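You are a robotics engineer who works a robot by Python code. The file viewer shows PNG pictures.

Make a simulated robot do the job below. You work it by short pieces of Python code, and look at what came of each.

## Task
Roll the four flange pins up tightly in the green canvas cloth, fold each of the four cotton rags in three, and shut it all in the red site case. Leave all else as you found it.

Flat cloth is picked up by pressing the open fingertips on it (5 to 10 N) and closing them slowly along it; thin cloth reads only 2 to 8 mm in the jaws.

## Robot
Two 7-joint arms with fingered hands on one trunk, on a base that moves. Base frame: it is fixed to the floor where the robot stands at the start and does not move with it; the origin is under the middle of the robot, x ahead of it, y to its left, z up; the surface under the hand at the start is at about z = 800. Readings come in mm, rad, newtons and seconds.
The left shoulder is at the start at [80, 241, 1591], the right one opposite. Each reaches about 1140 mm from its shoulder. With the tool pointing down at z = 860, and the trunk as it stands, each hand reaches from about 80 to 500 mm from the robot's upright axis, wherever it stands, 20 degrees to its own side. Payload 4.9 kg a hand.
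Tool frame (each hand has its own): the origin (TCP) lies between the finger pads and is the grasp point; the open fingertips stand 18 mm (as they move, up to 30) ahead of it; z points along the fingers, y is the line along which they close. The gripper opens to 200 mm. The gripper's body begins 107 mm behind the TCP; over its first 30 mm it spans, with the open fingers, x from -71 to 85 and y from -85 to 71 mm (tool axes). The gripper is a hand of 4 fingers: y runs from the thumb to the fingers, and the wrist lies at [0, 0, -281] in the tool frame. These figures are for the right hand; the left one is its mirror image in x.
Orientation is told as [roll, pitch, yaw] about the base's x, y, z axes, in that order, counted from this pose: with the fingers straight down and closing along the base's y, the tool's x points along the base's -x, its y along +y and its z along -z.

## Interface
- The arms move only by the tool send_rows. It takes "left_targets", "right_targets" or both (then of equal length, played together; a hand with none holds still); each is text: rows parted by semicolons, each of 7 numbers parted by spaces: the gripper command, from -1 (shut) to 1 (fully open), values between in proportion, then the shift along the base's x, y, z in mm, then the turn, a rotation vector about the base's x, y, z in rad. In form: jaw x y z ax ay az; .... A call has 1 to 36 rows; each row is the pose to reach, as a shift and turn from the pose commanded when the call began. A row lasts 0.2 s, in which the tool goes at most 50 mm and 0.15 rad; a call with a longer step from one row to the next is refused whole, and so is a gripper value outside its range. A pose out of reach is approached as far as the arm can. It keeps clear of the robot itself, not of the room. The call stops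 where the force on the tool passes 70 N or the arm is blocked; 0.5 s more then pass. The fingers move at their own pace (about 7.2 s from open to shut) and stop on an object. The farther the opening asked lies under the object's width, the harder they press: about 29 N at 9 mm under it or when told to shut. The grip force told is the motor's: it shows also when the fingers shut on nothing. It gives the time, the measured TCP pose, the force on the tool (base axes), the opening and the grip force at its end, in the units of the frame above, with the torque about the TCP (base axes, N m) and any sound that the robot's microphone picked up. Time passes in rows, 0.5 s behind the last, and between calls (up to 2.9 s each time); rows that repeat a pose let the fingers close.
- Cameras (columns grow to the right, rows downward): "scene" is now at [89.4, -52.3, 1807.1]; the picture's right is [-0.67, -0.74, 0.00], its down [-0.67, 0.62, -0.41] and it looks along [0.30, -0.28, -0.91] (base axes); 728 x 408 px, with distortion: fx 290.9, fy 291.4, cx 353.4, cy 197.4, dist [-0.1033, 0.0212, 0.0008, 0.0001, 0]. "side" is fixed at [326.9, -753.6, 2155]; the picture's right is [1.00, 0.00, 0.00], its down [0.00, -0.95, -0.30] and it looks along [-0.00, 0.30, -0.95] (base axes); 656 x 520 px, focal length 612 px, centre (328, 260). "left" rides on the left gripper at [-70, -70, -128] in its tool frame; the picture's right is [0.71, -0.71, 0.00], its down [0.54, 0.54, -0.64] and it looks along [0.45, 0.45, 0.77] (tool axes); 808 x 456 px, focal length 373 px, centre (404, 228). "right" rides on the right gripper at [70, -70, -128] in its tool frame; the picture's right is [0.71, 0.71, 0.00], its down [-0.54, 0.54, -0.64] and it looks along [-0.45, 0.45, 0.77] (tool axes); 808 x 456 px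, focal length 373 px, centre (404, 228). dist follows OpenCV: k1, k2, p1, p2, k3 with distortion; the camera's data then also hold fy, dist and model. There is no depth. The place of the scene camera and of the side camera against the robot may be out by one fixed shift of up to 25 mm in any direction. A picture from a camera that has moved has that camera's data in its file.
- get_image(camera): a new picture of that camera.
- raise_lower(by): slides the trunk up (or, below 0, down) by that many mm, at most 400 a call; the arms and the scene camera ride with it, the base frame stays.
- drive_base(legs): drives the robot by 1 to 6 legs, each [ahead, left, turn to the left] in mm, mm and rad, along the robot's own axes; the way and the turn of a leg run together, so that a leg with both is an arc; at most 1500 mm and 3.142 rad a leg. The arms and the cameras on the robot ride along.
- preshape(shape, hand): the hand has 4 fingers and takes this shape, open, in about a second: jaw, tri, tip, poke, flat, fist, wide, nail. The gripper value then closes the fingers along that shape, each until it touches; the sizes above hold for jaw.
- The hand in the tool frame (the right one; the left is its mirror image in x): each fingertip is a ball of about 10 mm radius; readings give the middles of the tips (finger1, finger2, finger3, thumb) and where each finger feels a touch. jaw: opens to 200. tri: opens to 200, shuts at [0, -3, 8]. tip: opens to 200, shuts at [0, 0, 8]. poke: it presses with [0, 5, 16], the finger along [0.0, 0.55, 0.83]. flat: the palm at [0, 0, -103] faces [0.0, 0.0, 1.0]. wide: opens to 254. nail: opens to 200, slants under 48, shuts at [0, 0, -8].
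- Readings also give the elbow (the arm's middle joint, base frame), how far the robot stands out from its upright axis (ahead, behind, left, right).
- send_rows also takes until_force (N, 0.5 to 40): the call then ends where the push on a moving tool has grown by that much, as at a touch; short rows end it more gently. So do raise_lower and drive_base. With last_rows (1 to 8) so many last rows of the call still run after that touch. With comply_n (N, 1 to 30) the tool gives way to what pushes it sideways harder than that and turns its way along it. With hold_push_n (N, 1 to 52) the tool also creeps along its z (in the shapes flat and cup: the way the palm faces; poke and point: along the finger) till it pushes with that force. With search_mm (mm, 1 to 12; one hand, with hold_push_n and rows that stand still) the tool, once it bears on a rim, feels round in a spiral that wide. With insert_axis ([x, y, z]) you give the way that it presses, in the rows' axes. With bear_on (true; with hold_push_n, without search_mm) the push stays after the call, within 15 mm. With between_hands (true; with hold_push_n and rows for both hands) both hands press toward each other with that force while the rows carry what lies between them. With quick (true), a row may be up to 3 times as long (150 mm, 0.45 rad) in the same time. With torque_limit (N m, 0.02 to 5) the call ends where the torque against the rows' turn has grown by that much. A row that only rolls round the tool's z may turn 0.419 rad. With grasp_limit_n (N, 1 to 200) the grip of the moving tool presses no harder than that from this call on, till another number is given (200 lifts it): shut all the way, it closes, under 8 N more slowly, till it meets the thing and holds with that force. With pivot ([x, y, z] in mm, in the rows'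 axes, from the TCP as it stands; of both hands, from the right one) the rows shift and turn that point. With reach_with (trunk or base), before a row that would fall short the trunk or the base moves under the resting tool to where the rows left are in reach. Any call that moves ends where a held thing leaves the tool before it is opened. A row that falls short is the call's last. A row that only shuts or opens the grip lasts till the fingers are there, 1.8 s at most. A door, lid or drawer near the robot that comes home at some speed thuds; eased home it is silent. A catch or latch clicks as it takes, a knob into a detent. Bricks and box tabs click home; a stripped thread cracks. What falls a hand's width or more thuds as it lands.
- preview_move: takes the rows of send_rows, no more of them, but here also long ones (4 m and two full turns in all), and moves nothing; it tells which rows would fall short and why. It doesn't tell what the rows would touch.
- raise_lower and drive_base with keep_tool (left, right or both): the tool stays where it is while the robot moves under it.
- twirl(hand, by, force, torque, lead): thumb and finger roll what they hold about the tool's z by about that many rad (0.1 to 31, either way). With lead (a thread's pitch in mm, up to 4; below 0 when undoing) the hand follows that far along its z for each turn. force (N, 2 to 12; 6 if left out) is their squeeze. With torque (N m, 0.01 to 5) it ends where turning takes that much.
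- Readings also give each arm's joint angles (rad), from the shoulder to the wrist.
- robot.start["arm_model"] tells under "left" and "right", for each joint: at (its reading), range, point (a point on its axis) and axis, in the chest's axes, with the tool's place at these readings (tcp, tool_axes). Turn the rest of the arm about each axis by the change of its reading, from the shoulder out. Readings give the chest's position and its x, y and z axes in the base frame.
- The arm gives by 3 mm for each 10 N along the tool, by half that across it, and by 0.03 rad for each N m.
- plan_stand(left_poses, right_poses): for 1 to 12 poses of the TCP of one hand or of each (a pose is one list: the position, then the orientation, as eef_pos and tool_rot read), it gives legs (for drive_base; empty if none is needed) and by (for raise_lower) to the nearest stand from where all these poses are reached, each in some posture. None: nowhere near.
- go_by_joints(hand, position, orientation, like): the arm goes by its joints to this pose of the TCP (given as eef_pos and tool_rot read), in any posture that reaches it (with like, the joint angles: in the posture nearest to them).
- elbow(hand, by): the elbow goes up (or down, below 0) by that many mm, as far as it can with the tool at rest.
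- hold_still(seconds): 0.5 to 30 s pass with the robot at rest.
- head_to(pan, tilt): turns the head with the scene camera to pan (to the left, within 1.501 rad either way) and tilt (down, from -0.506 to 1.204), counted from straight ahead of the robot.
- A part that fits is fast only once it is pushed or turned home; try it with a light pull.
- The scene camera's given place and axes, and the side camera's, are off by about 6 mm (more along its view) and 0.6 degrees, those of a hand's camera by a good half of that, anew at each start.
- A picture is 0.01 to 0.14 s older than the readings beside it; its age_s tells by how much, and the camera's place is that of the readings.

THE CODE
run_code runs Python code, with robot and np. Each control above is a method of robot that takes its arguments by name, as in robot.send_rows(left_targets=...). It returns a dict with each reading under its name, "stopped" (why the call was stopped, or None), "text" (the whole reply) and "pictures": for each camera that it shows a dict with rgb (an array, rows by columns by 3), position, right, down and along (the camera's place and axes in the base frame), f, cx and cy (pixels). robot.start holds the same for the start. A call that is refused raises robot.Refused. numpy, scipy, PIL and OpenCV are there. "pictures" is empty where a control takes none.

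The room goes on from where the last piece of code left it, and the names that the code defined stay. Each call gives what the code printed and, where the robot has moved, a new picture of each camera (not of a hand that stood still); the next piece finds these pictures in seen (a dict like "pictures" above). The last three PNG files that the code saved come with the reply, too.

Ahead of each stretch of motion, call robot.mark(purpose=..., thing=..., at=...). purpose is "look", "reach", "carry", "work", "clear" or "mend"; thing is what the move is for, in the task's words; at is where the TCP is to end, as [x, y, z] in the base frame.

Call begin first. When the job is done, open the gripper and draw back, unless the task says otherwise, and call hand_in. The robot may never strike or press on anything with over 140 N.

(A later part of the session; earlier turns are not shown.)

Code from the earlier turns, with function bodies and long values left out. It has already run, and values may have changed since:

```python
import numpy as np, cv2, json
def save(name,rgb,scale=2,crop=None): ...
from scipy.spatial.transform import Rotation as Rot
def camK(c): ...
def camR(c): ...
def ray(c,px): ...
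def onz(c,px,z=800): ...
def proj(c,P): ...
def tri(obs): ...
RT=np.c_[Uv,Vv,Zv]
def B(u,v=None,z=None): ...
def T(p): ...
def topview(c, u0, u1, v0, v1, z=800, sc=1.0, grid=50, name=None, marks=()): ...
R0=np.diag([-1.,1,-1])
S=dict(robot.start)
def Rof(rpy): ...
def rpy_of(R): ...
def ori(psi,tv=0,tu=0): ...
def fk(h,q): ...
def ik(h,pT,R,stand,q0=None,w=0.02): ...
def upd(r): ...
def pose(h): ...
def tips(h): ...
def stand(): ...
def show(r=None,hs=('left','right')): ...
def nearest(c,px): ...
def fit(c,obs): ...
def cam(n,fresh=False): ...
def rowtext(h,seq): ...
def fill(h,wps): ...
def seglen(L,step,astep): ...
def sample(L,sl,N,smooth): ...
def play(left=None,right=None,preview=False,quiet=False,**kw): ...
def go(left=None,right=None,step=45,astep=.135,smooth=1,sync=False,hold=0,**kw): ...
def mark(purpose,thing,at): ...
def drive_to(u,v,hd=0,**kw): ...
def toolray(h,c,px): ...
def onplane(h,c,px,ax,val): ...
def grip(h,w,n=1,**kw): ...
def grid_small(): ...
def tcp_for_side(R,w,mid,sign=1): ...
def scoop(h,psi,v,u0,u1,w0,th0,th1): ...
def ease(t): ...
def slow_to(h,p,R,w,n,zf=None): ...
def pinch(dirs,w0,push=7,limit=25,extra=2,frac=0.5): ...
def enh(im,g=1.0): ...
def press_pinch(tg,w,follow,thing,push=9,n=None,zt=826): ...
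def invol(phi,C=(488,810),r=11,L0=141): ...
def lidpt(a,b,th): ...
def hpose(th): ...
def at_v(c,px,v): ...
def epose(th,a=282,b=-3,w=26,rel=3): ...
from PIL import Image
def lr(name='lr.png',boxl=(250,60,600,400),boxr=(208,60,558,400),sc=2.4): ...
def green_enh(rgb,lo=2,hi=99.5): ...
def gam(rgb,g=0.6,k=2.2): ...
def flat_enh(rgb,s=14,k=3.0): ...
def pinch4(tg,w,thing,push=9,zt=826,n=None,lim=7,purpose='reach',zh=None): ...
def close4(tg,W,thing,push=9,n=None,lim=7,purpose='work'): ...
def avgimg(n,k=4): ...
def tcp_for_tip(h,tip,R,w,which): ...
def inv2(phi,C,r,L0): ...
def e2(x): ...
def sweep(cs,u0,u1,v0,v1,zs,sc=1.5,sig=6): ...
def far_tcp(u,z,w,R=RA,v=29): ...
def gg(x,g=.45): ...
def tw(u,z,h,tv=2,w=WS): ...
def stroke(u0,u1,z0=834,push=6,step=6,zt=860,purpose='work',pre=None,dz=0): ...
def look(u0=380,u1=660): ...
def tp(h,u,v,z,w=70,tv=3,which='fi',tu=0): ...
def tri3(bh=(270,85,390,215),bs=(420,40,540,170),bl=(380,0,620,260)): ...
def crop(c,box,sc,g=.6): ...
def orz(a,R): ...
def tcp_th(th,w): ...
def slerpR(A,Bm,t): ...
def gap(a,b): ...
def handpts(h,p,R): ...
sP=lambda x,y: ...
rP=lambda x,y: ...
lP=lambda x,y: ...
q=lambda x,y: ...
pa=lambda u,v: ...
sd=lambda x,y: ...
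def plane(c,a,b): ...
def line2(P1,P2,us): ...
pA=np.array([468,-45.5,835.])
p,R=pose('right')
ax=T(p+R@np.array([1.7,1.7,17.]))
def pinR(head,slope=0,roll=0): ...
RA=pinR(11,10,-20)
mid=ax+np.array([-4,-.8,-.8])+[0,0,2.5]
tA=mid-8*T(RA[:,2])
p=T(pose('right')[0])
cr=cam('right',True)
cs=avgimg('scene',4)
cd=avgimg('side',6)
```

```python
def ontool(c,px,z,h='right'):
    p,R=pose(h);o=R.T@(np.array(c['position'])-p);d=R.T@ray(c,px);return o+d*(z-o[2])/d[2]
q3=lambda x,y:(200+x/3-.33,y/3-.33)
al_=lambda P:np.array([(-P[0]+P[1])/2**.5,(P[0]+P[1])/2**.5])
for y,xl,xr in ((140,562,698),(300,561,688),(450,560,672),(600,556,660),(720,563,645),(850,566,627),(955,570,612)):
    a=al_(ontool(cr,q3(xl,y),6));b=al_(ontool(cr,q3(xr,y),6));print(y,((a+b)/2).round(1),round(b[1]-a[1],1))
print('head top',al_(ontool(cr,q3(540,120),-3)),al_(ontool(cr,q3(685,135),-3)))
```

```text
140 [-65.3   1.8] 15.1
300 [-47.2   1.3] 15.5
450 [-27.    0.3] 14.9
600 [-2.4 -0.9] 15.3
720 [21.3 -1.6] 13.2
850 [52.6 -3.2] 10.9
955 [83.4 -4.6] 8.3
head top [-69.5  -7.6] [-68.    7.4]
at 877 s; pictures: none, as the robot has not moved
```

```python
def pin_tcp(centre,R,along,lat,z=6):
    t=np.array([(-along+lat)/2**.5,(along+lat)/2**.5,z]);return np.array(centre,float)-T(R@t)
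Rp=pinR(95,0,-5);tp_=pin_tcp((614,493,813),Rp,-7,-.6);print(tp_)
mark('carry','flange pin',tp_)
go(right=[((560,330,985),pinR(80,0,-6),0),((608,480,900),Rp,0),(tp_+[0,0,14],Rp,0)],quiet=True)
go(right=[(tp_+[0,0,-1],Rp,0)],step=5,smooth=0,until_force=6)
mark('clear','flange pin',tp_+[0,0,80])
p=T(pose('right')[0])
play(right=[(p,Rp,34),(p+[0,0,1],Rp,40),(p+[0,0,8],Rp,42),(p+[0,-2,30],Rp,42),(p+[-5,-10,70],Rp,42)])
cr=cam('right',True);Image.fromarray(gg(topview(cr,540,740,360,630,z=811,sc=4,grid=20),.8)).save('b.png')
```

```text
[612.3 499.9 818.9]
  > right_touch: [[13.3, -1.2, 6.0], [-1.9, 12.1, 5.7], [-14.2, 2.2, 5.9], [3.8, -15.0, 6.7]]
  > right joints allow a turn about the tool's z of: [4.538, -1.92]
right T [612.7 499.5 819.1] psi,tv,tu [49.8 -5.3  0.2] F [ 0.1  0.6 -3.4] w 25.2 g 17.5 q [0.04, 1.23, -1.91, 1.24, 1.23, -1.13, -1.09]
t 881.7 stand [ -49.8  367.9   -0.5 1441.9]
  > right joints allow a turn about the tool's z of: [4.538, -1.92]
right T [607.2 489.7 888.9] psi,tv,tu [50.3 -4.9  0.7] F [ 1.6  0.4 -1.3] w 42.0 g 0.1 q [0.11, 1.32, -1.89, 1.4, 1.27, -1.19, -1.05]
t 883.3 stand [ -49.8  367.8   -0.5 1441.7]
at 883 s; pictures: scene, right, side, b.png
```

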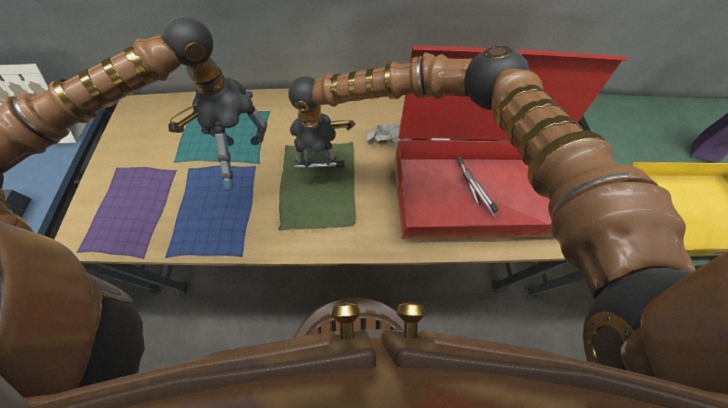

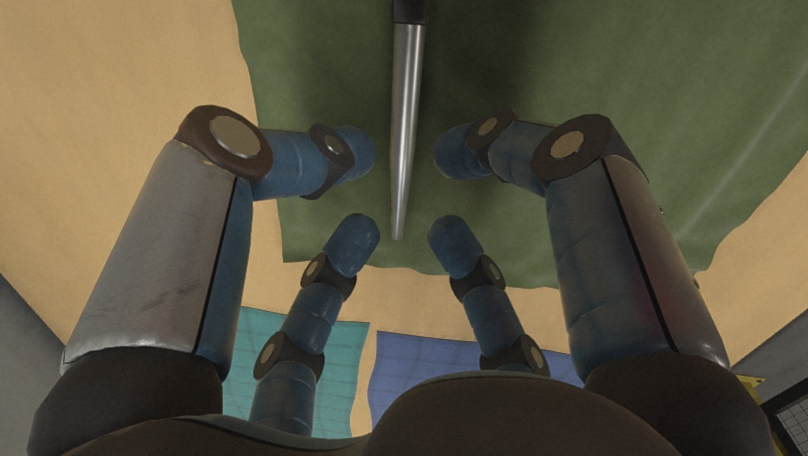

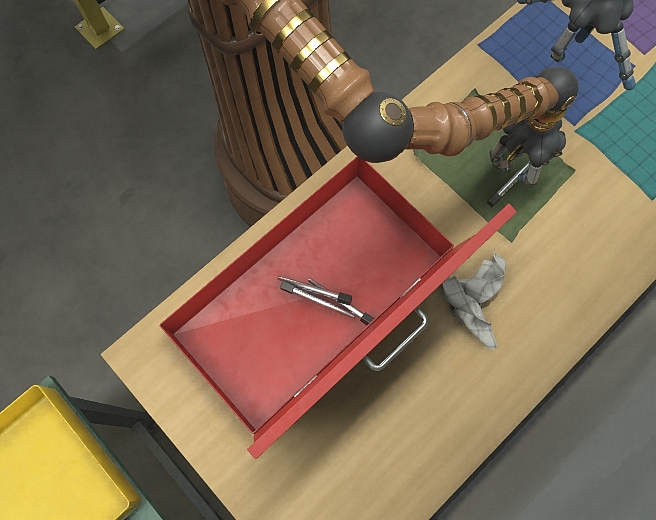

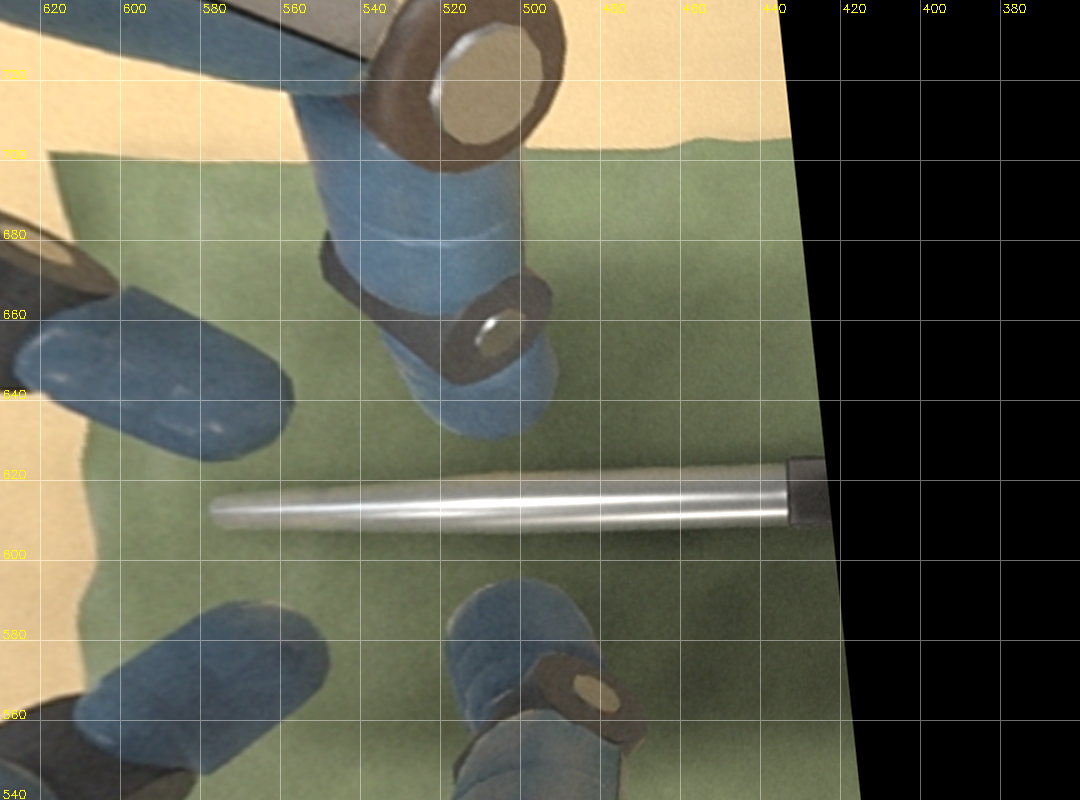

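```python
RB=pinR(25,8,0);mid=np.array([514,-38,827.5]);tB=mid-8*T(RB[:,2])
mark('reach','flange pin',tB)
go(right=[((570,380,975),pinR(80,0,-3),42),((515,120,985),pinR(45,4,0),42),((507,-30,930),RB,42),(tB-45*T(RB[:,2]),RB,42)])
cr=avgimg('right',3);Image.fromarray(crop(cr,(200,0,620,340),3,.8)).save('b.png')
Image.fromarray(gg(topview(cr,420,640,-120,30,z=825,sc=5,grid=20),.8)).save('a.png')
```

```text
> right joints allow a turn about the tool's z of: [4.363, -2.793]
right T [507.4 -41.9 880. ] psi,tv,tu [-19.9  -7.2   3.4] F [-0.4 -0.2 -1. ] w 42.0 g 0.1 q [1.33, 1.36, -2.08, 1.95, 1.1, -1.06, -0.44]
t 887.4 stand [ -49.8  367.9   -0.5 1442. ]
at 887 s; pictures: scene, right, side, b.png, a.png
```

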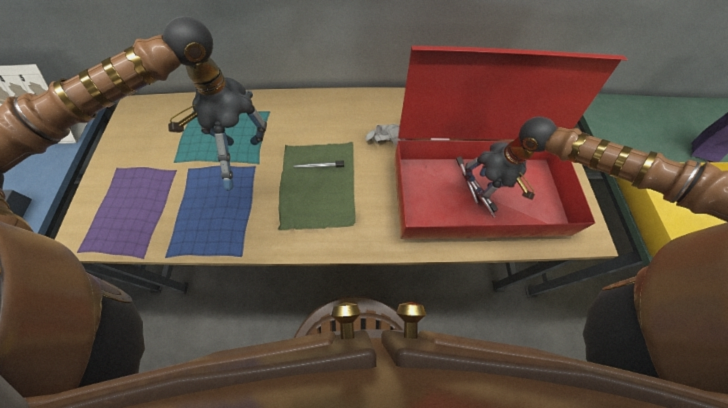

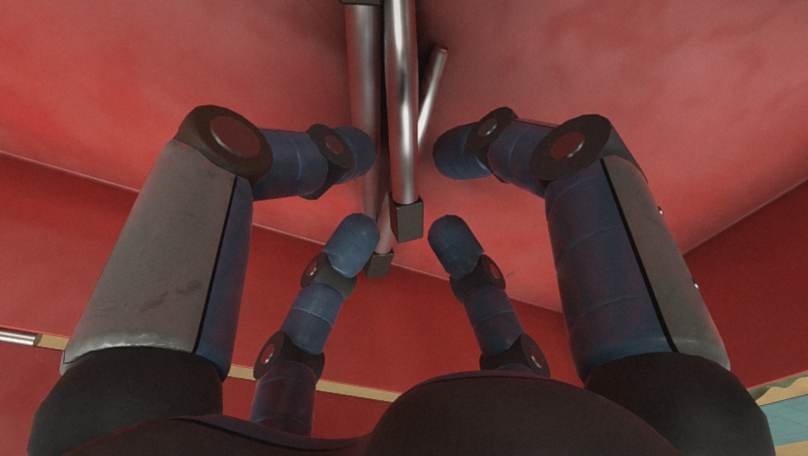

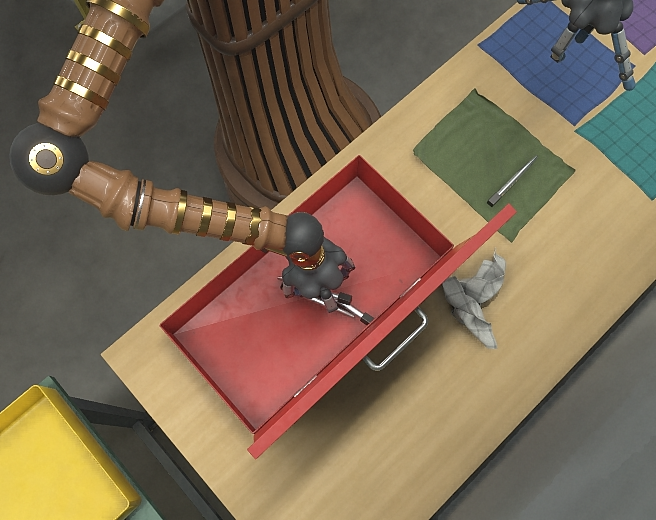

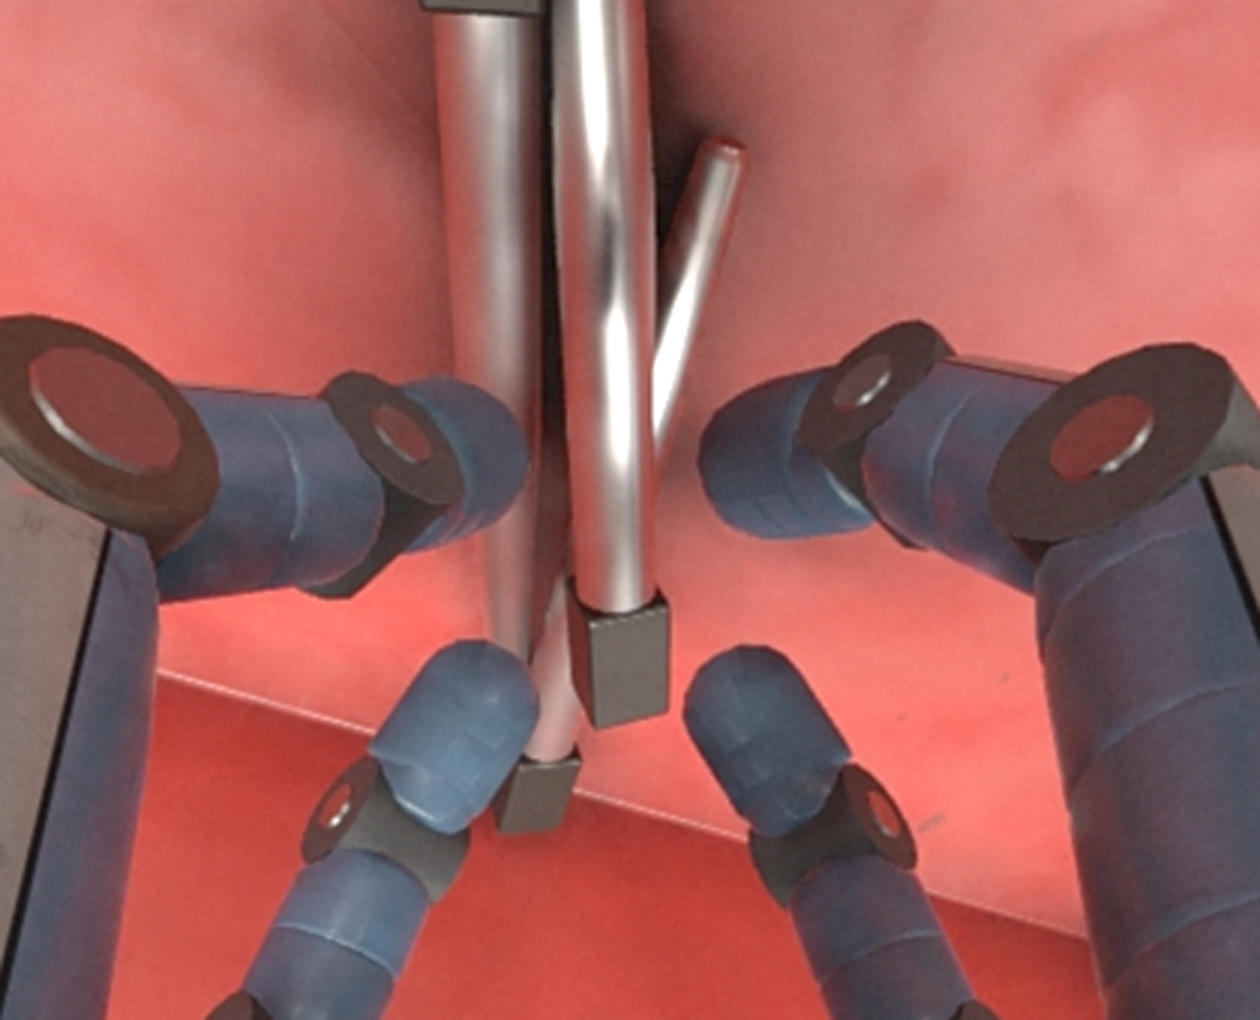

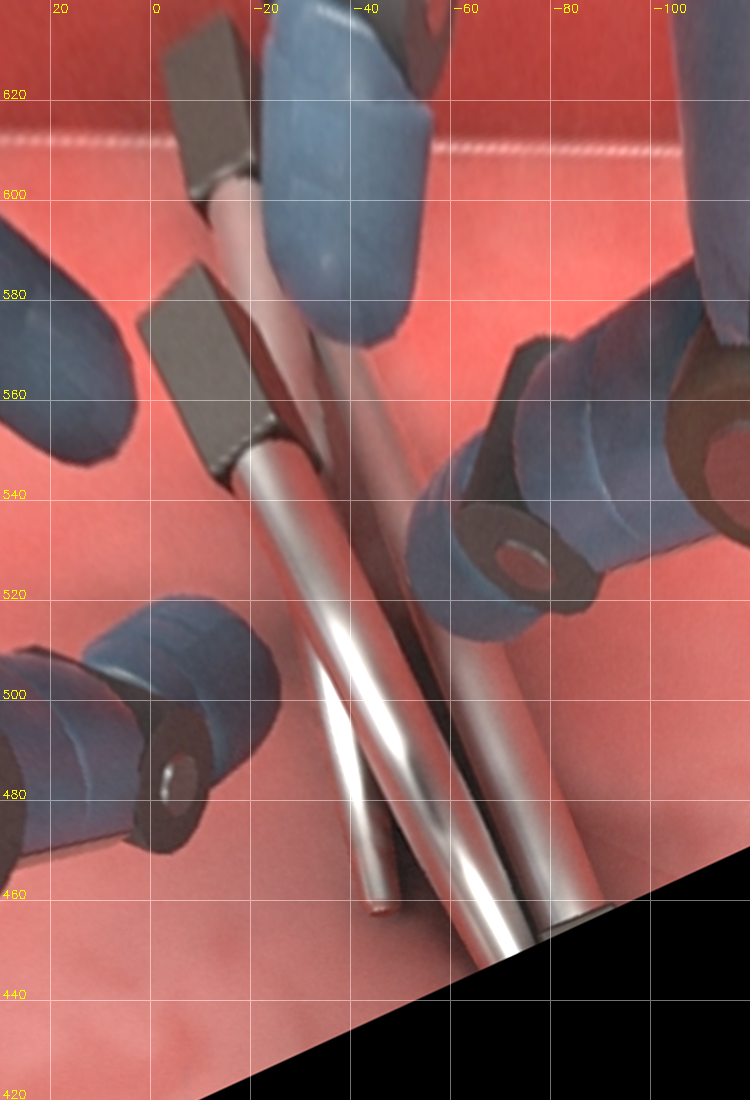

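```python
RB=pinR(26,8,-6);mid=np.array([514,-39.5,825.5]);tB=mid-8*T(RB[:,2])
go(right=[(tB-12*T(RB[:,2]),RB,39)],step=20,smooth=0,quiet=True)
go(right=[(tB,RB,39)],step=6,smooth=0,until_force=7)
mark('work','flange pin',tB)
grip('right',0,2,grasp_limit_n=18)
print(S['right_fingertips'])
cr=cam('right',True);Image.fromarray(crop(cr,(200,0,620,340),3,.8)).save('b.png')
```

```text
STOPPED: stopped in row 3 (right hand): the force on the tool changed by as much as was asked; the commanded pose now lies on the row's line, as far along as the tool got
  > right_touch: [-, -, -, [1.7, -30.1, 19.3]]
  > right joints allow a turn about the tool's z of: [4.363, -3.142]
  > stopped in row 3 (right hand): the force on the tool changed by as much as was asked; the commanded pose now lies on the row's line, as far along as the tool got
right T [512.2 -39.  840.2] psi,tv,tu [-19.6  -9.3  -2.3] F [-0.5  1.5  3.2] w 38.4 g 0.2 q [1.28, 1.3, -2.14, 1.92, 0.91, -1.08, -0.34]
t 889.7 stand [ -49.8  367.9   -0.5 1442. ]
  > left_mean force: [-0.84, 0.61, 0.67]
  > right_mean force: [0.65, 0.72, 1.33]
  > right_touch: [[12.3, 0.9, 12.4], [-0.1, 12.8, 12.9], [-10.2, 0.1, 13.6], [3.9, -12.1, 8.5]]
  > right joints allow a turn about the tool's z of: [4.363, -3.142]
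right T [511.9 -39.3 838.6] psi,tv,tu [-19.6  -9.9  -2.2] F [ 0.   0.8 -0.4] w 22.7 g 18.2 q [1.29, 1.3, -2.14, 1.92, 0.9, -1.08, -0.33]
t 891.4 stand [ -49.8  367.9   -0.5 1442. ]
[[15.4, 3.8, 5.5], [3.7, 15.9, 5.9], [-13.7, -4.2, 5.3], [-0.6, -15.7, 4.6]]
at 891 s; pictures: scene, right, side, b.png
```

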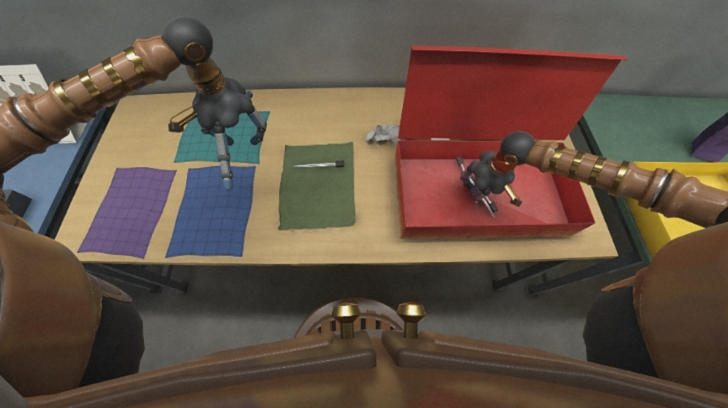

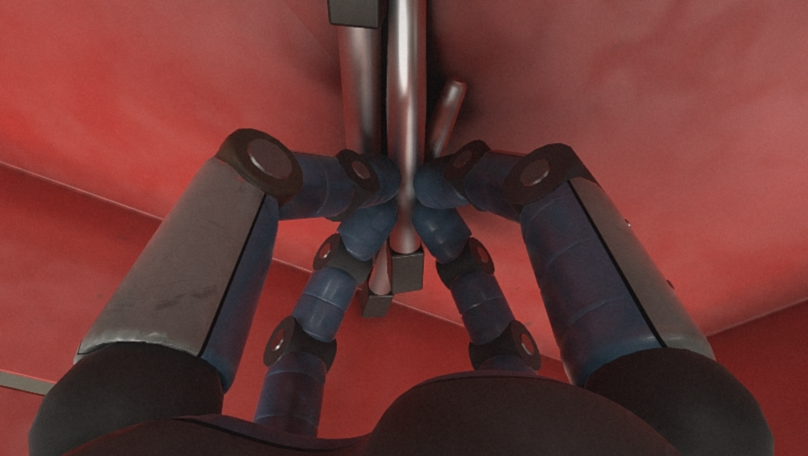

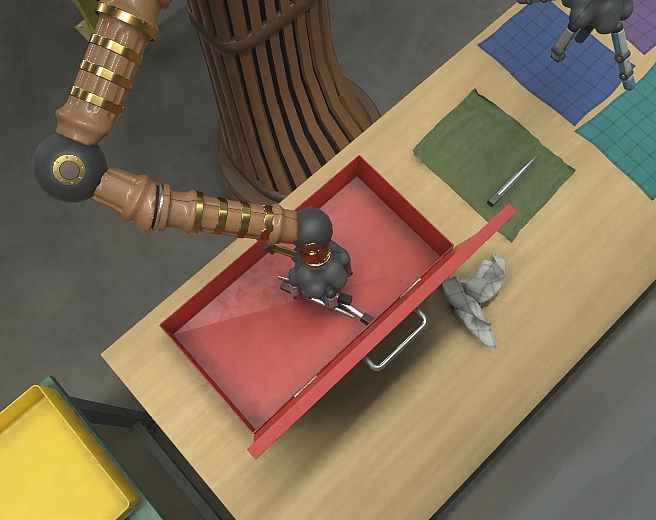

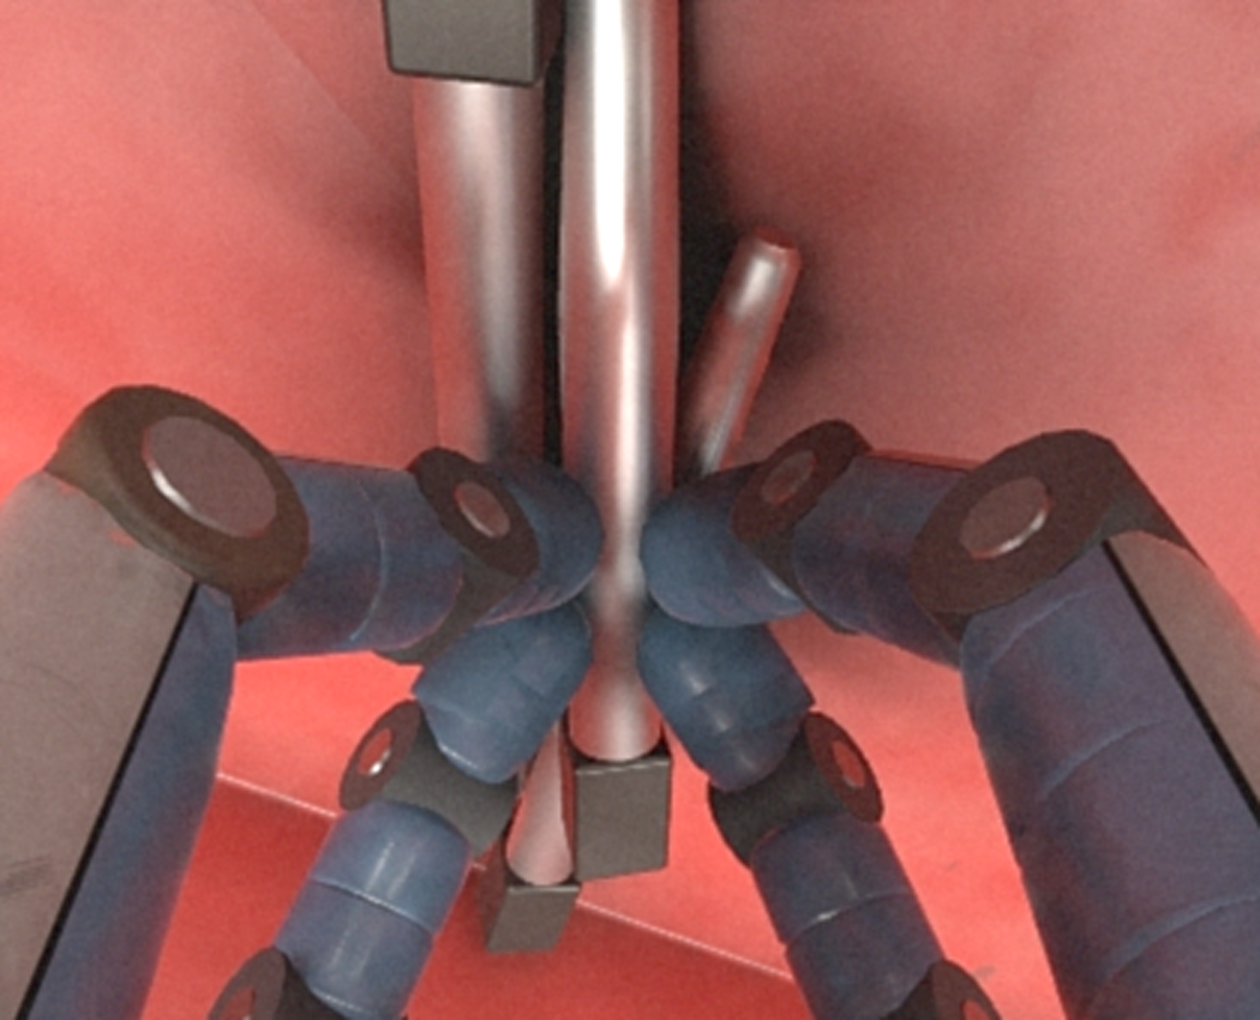

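```python
p,R=pose('right');ax=T(p+R@np.array([0.5,0.5,17.]));print(ax)
d=np.array([np.cos(np.radians(26)),np.sin(np.radians(26)),.14])
RB=pinR(26,7,-6);mid=ax+21*d+[0,0,2.0];tB=mid-8*T(RB[:,2]);print(tB)
mark('mend','flange pin',tB)
p=T(p)
play(right=[(p+[0,0,1],RB,30),(p+[0,0,2],RB,36),(p+5*d+[0,0,2],RB,42),(p+12*d+[0,0,1],RB,43),(tB+[0,0,3],RB,43),(tB,RB,43)])
grip('right',0,2,grasp_limit_n=22)
print(S['right_fingertips'])
cr=cam('right',True);Image.fromarray(crop(cr,(200,0,620,340),3,.8)).save('b.png')
```

```text
[514.6 -39.3 821.8]
[532.2 -29.8 834.6]
  > right_touch: [-, -, -, [2.1, -30.7, 17.7]]
  > right joints allow a turn about the tool's z of: [4.363, -2.967]
right T [532.4 -29.5 838. ] psi,tv,tu [-19.6  -8.8  -2.5] F [-1.5  1.4  6.7] w 43.7 g 0.1 q [1.23, 1.28, -2.11, 1.87, 0.94, -1.1, -0.35]
t 893.1 stand [ -49.8  367.9   -0.5 1442.1]
  > left_mean force: [-1.09, 0.57, 0.88]
  > right_mean force: [-0.07, 2.53, 5.22]
  > right_touch: [[9.1, 3.1, 9.1], [0.0, 11.5, 7.1], [-13.3, -1.5, 2.8], [3.9, -16.8, 7.2]]
  > right joints allow a turn about the tool's z of: [4.363, -2.967]
right T [531.8 -29.3 835.6] psi,tv,tu [-19.4  -8.6  -2.2] F [-2.4  1.2  1.9] w 28.3 g 22.0 q [1.23, 1.28, -2.12, 1.87, 0.94, -1.09, -0.35]
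t 895.6 stand [ -49.7  367.8   -0.5 1442. ]
[[14.2, 5.2, 7.6], [1.5, 15.7, 5.1], [-15.9, -5.9, 1.9], [0.2, -21.3, 5.0]]
at 896 s; pictures: scene, right, side, b.png
```

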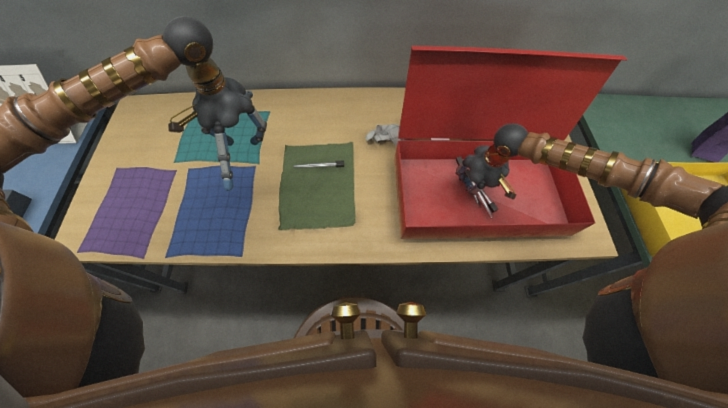

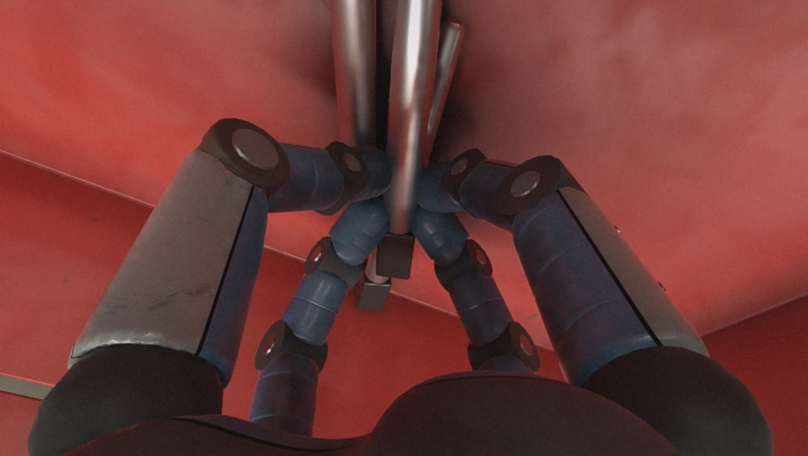

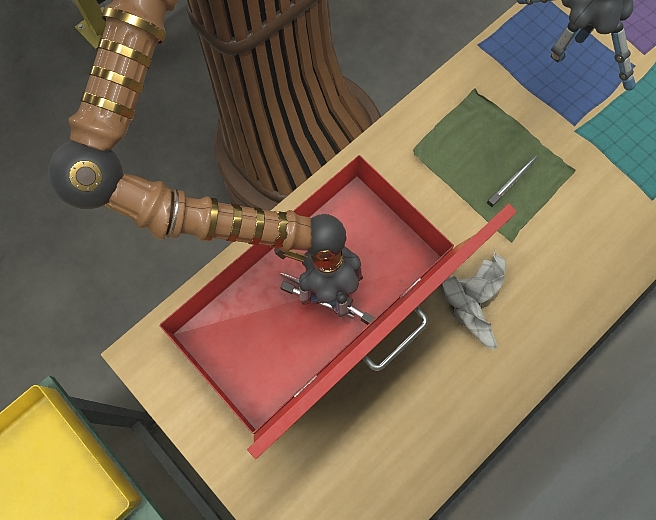

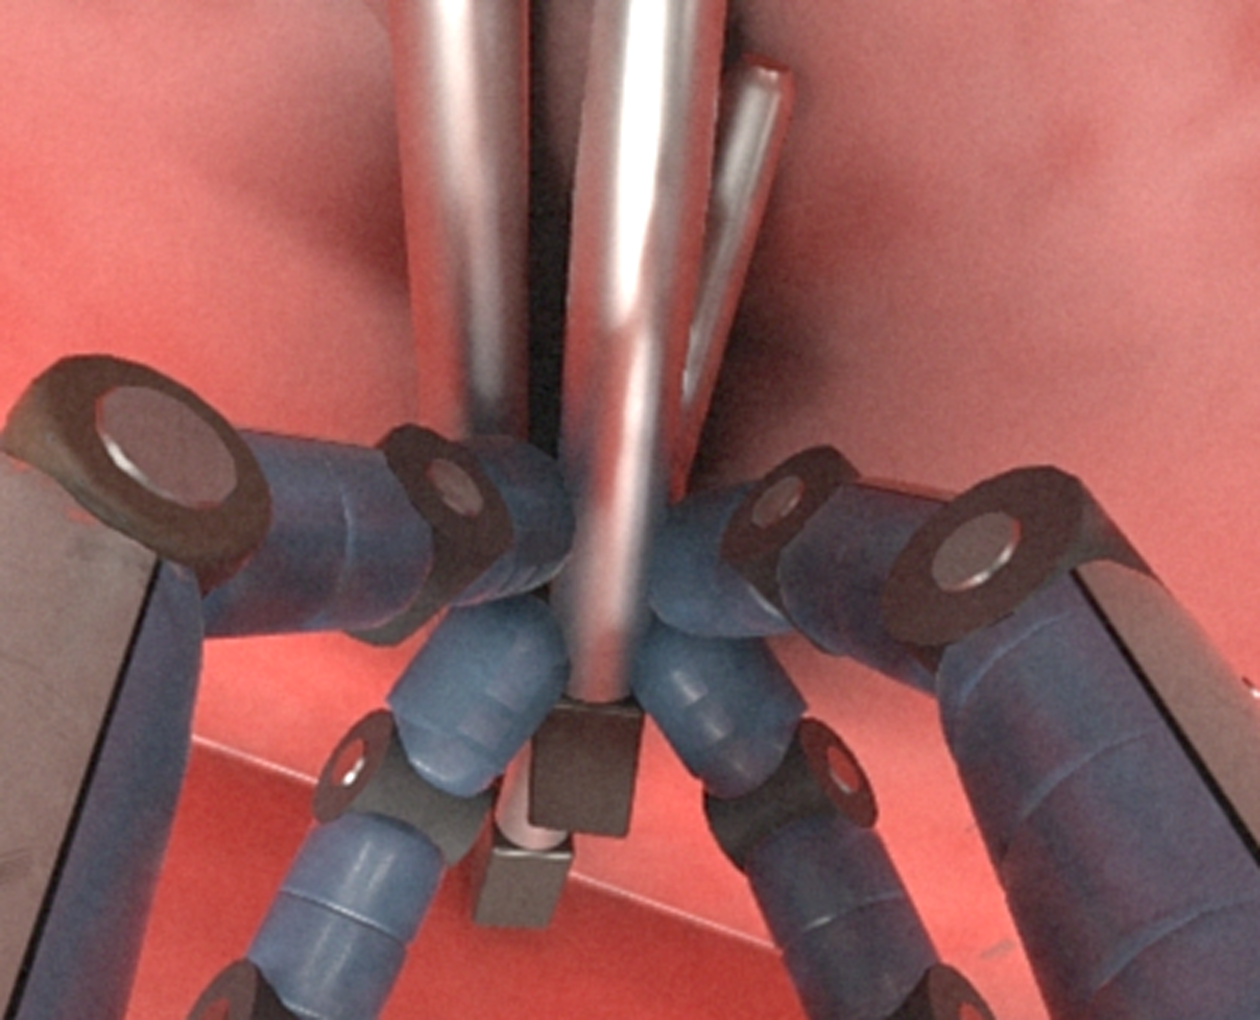

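```python
p=T(pose('right')[0])
mark('carry','flange pin',(598,535,830))
go(right=[(p+[0,0,25],RB,0)],step=8,quiet=True)
go(right=[((530,20,905),pinR(35,4,-6),0),((525,100,975),pinR(55,0,-6),0)],step=30)
print(S['right_fingertips'],S.get('right_touch'))
cr=cam('right',True);Image.fromarray(crop(cr,(200,0,620,340),3,.8)).save('b.png')
cs=avgimg('scene',4);cd=avgimg('side',6)
Image.fromarray(np.hstack([gg(topview(c,340,650,-150,50,z=813,sc=3.9,grid=20),.8) for c in (cs,cd)])).save('a.png')
Image.fromarray(crop(cd,(290,150,430,290),9,.8)).save('c.png')
```

```text
> right_touch: [[9.6, 2.3, 7.3], [2.1, 11.3, 6.9], [-13.7, 0.7, 2.1], [3.7, -16.1, 5.8]]
  > right joints allow a turn about the tool's z of: [4.014, -2.618]
right T [524.6  99.6 974.5] psi,tv,tu [ 9.7 -5.4 -3.4] F [-0.2  0.3 -4. ] w 29.0 g 22.1 q [0.99, 1.48, -1.97, 2.1, 1.16, -1.3, -0.54]
t 900.1 stand [ -49.8  367.9   -0.5 1442.2]
[[14.1, 5.1, 7.9], [2.8, 14.5, 3.9], [-15.6, -4.8, 2.6], [0.2, -20.1, 4.7]] [[9.6, 2.3, 7.3], [2.1, 11.3, 6.9], [-13.7, 0.7, 2.1], [3.7, -16.1, 5.8]]
at 900 s; pictures: scene, right, side, b.png, a.png, c.png
```

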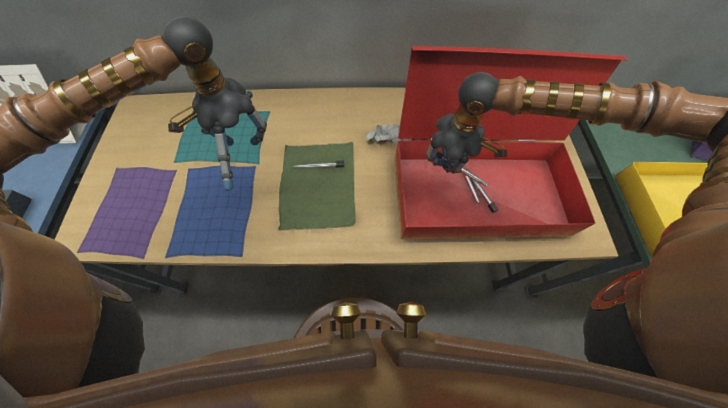

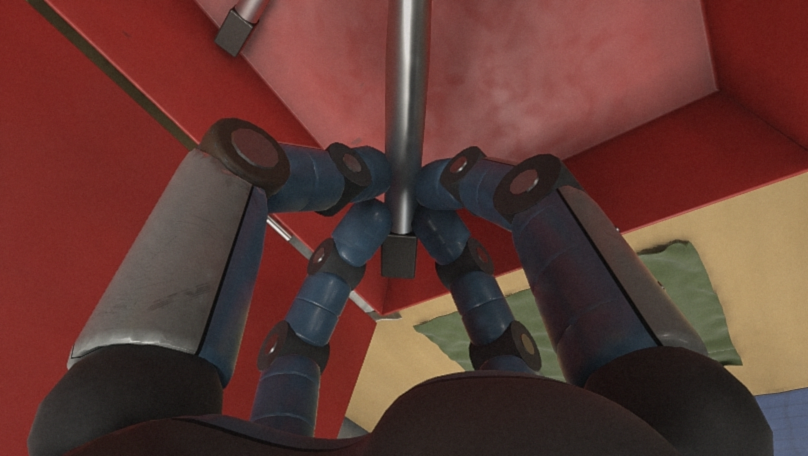

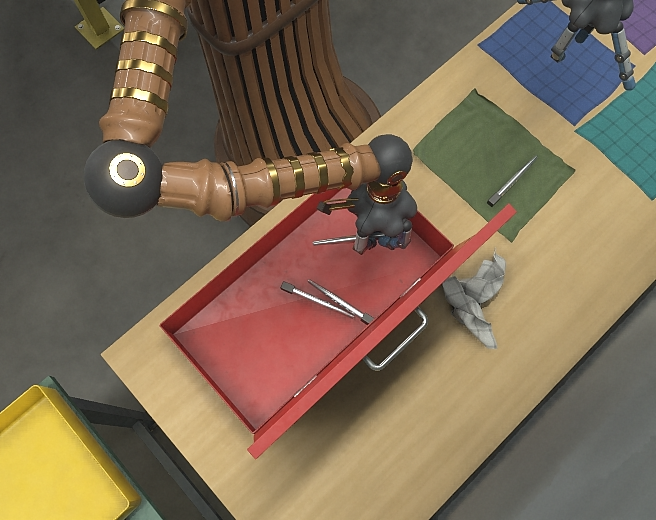

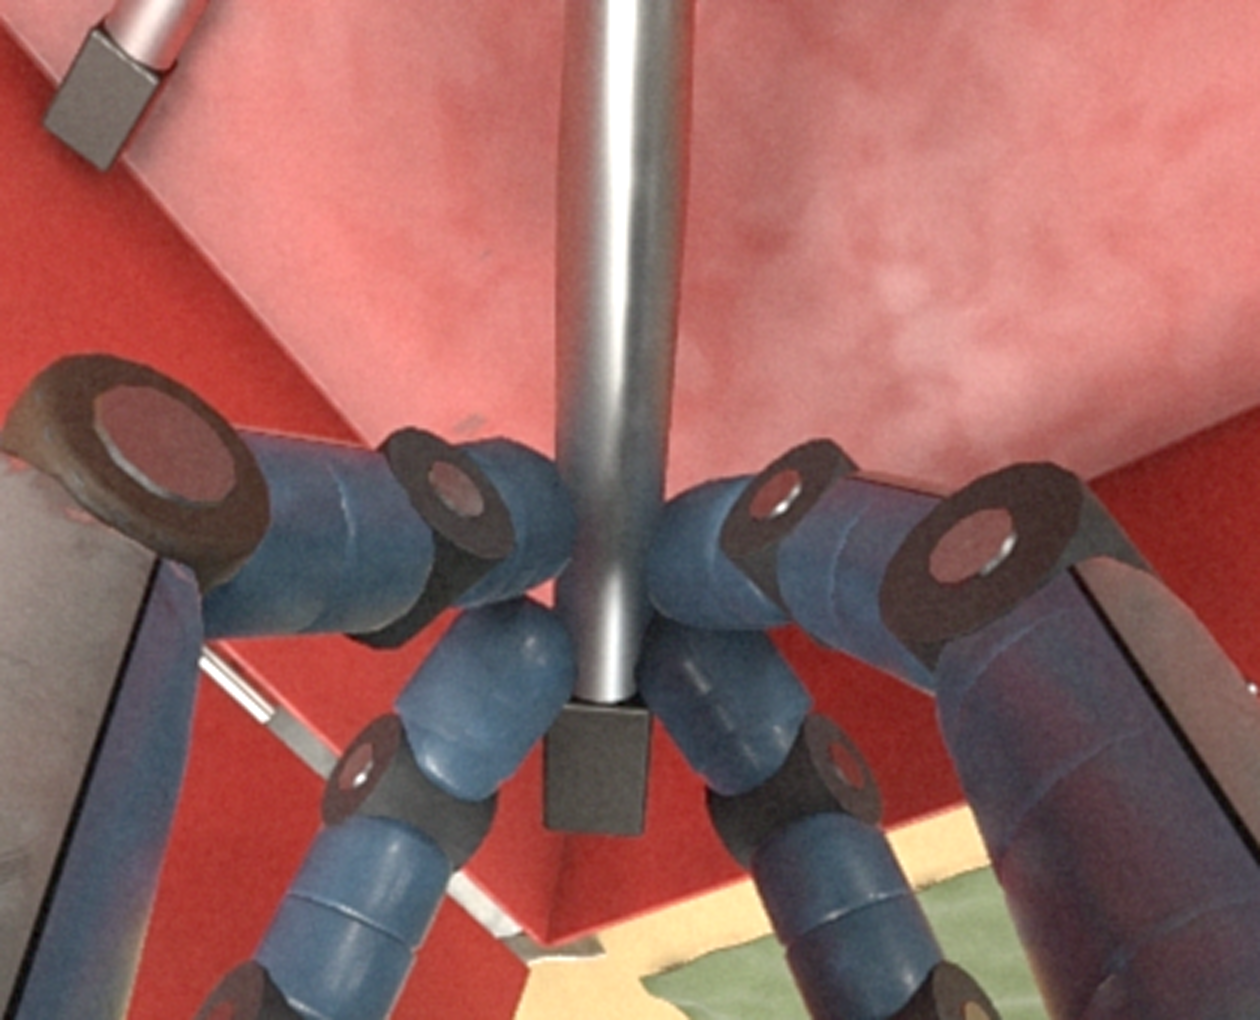

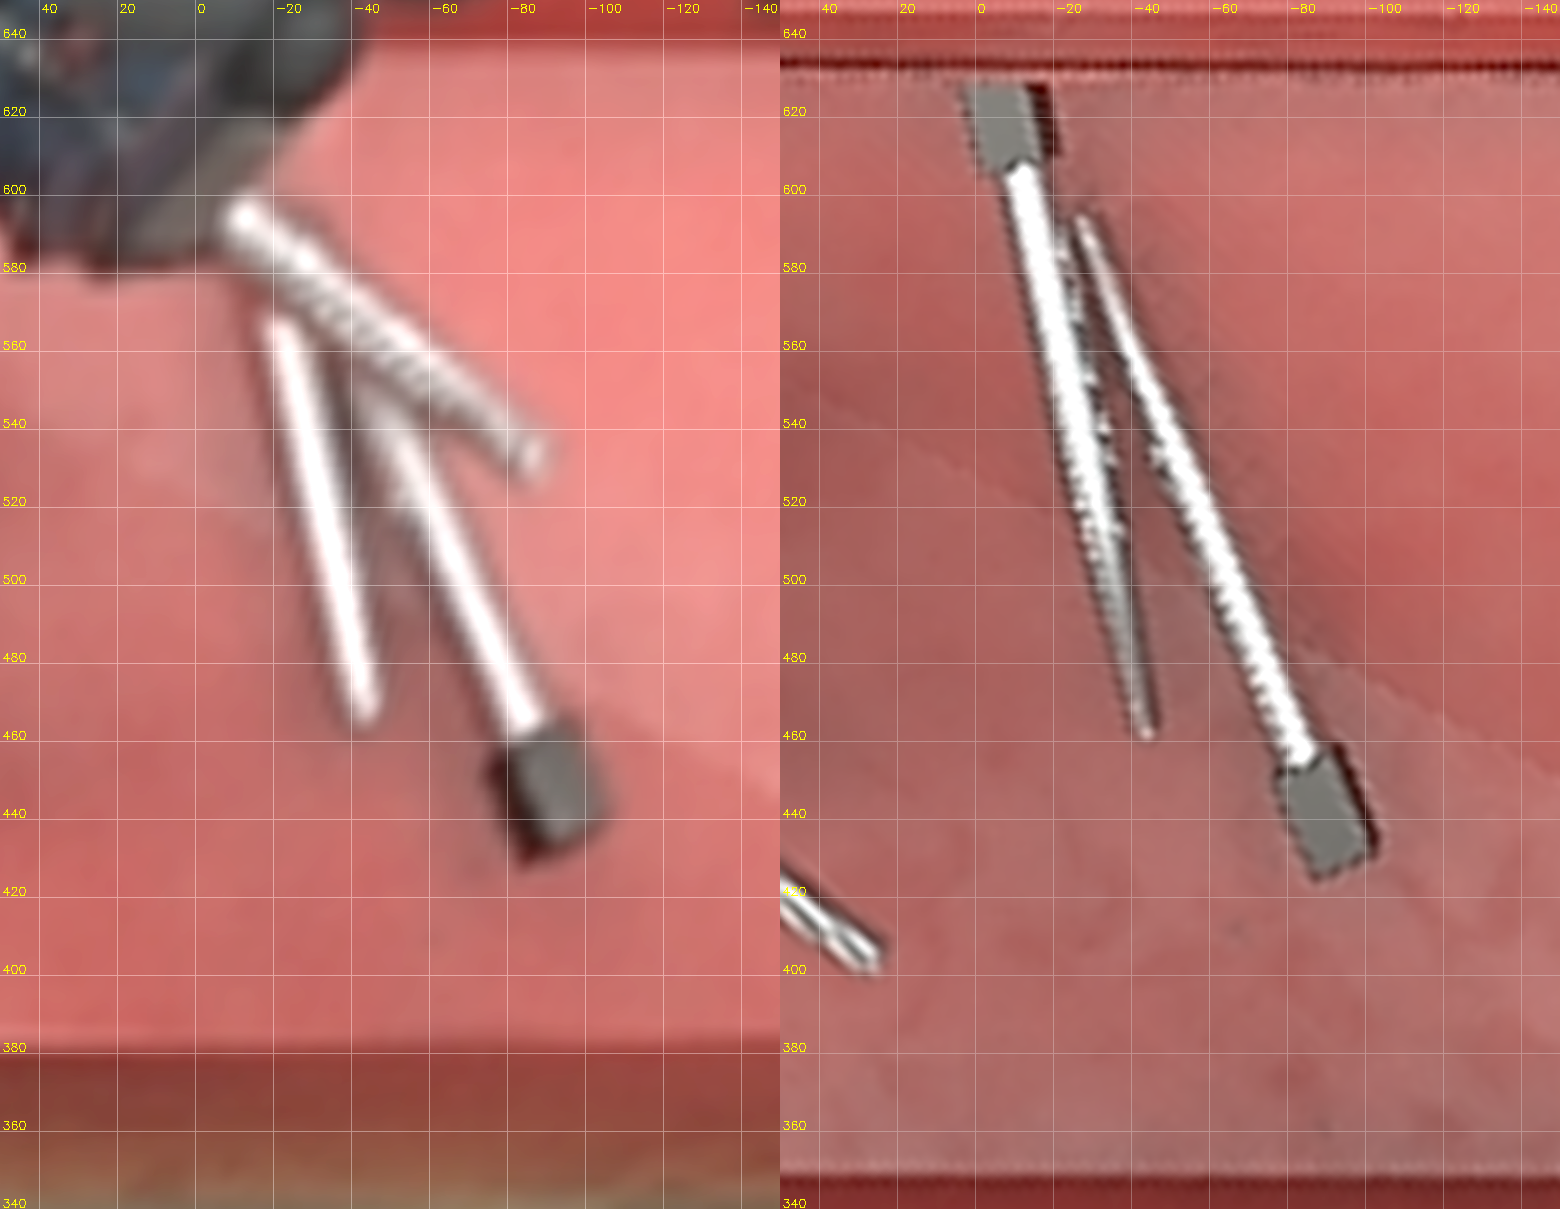

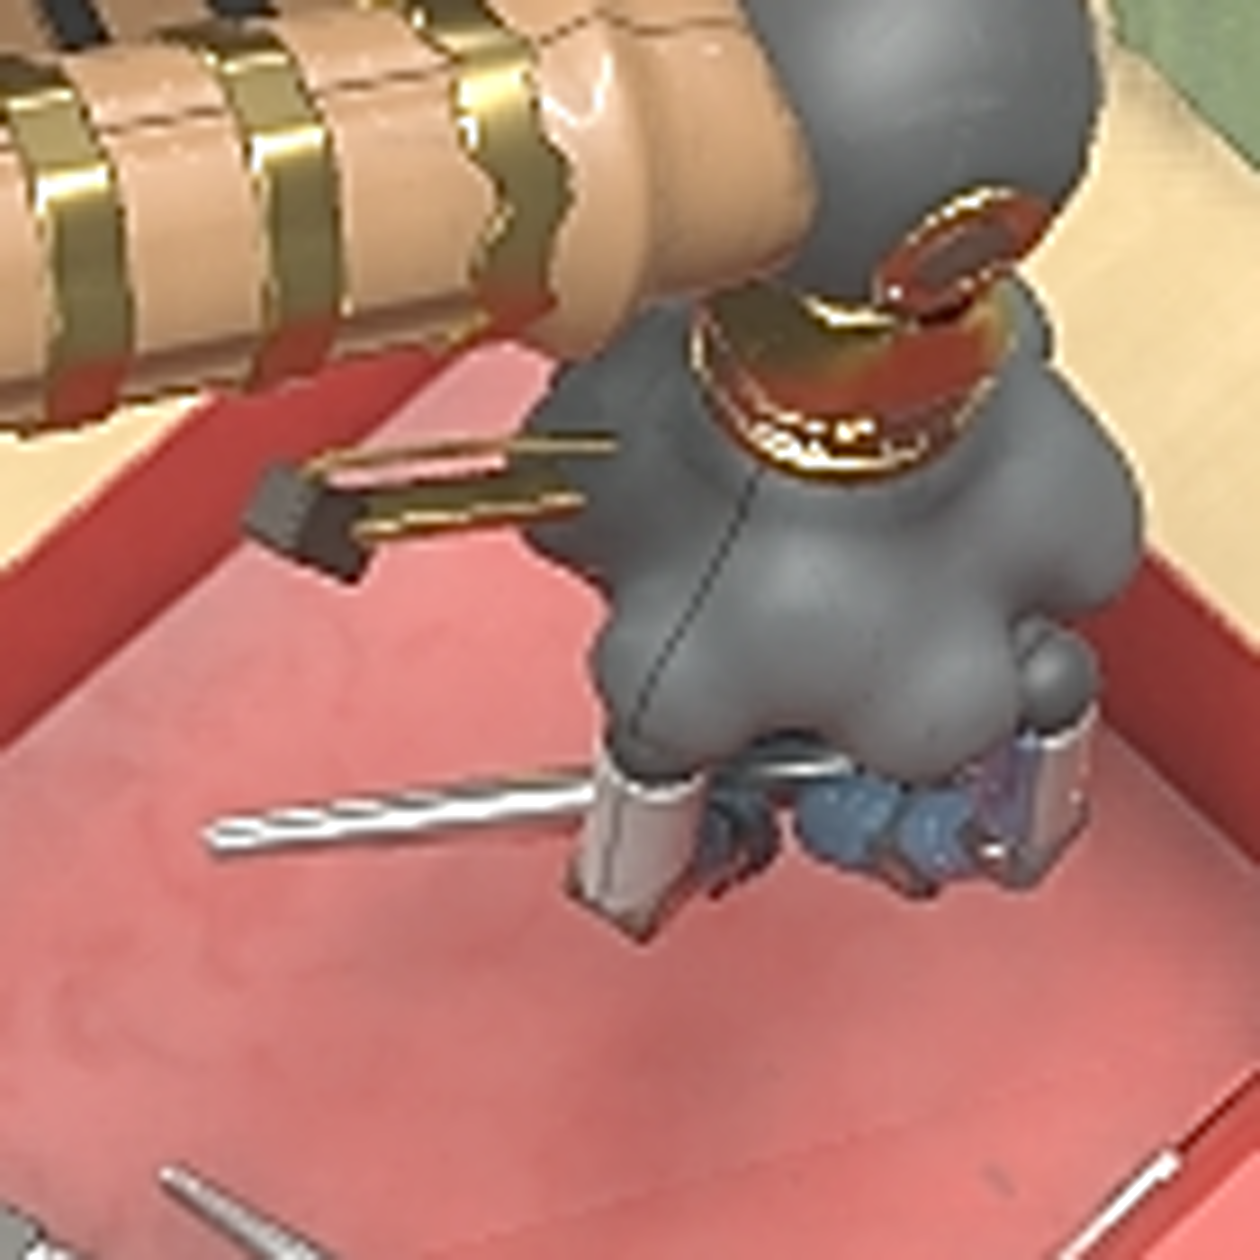

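```python
def intool(P,h='right'):
    p,R=pose(h);t=R.T@(P-p);return np.array([(-t[0]+t[1])/2**.5,(t[0]+t[1])/2**.5,t[2]])
def rayplane(c,px,Pl):
    o=np.array(c['position']);d=ray(c,px);return o+d*((Pl[1]-o)@Pl[0])/(d@Pl[0])
Pl=plane(cr,q3(629,0),q3(607,690))
tipP=rayplane(cd,(290+207/9-.45,150+838/9-.45),Pl);print('tip (side)',intool(tipP).round(1))
tipP=rayplane(cs,proj(cs,B(np.array([[528,-91,813.]])))[0],Pl);print('tip (scene)',intool(tipP).round(1))
for y,xl,xr in ((0,566,692),(100,562,689),(200,558,686),(300,556,680),(400,556,672)):
    a=ray(cr,q3(xl,y));b=ray(cr,q3(xr,y));ang=np.arccos(a@b);m=(a+b)/np.linalg.norm(a+b)
    print(y,intool(np.array(cr['position'])+m*15.3/2/np.sin(ang/2)).round(1))
a=ray(cr,q3(544,822));b=ray(cr,q3(646,832));print('head end',intool(np.array(cr['position'])+(a+b)/2*16.5/np.linalg.norm(a-b)).round(1), al_(ontool(cr,q3(595,827),-5)).round(1))
```

```text
tip (side) [-134.7    3.2    5.3]
tip (scene) [-135.5    3.4   10.8]
0 [-75.2   1.9  29.4]
100 [-66.2   1.5  20.4]
200 [-57.3   1.   11.6]
300 [-46.5   0.5   8.1]
400 [-32.7   0.    9. ]
head end [34.4 -3.1 -5.1] [34.5 -3.1]
at 900 s; pictures: none, as the robot has not moved
```

```python
Rp=pinR(93.8,2.5,-18);tp_=pin_tcp((597.5,490,820.5),Rp,-48,.3,6.5);print(tp_)
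mark('carry','flange pin',tp_)
go(right=[((570,380,985),pinR(85,0,-12),0),((592,520,900),Rp,0),(tp_+[0,0,14],Rp,0)],quiet=True)
go(right=[(tp_,Rp,0)],step=5,smooth=0,until_force=6)
cr=cam('right',True);Image.fromarray(crop(cr,(200,0,620,340),3,.8)).save('b.png')
```

```text
[592.6 537.5 828.9]
  > right_touch: [[11.2, 1.3, 7.7], [1.8, 9.8, 7.3], [-14.2, 1.1, 3.2], [4.0, -15.6, 6.7]]
  > right joints allow a turn about the tool's z of: [4.538, -2.443]
right T [592.6 537.8 829.4] psi,tv,tu [ 48.9 -17.9   3.4] F [ 0.7  0.9 -3.9] w 27.5 g 21.9 q [0.03, 1.22, -1.95, 1.42, 0.9, -1.11, -0.74]
t 905.3 stand [ -49.8  367.9   -0.5 1442. ]
at 905 s; pictures: scene, right, side, b.png
```

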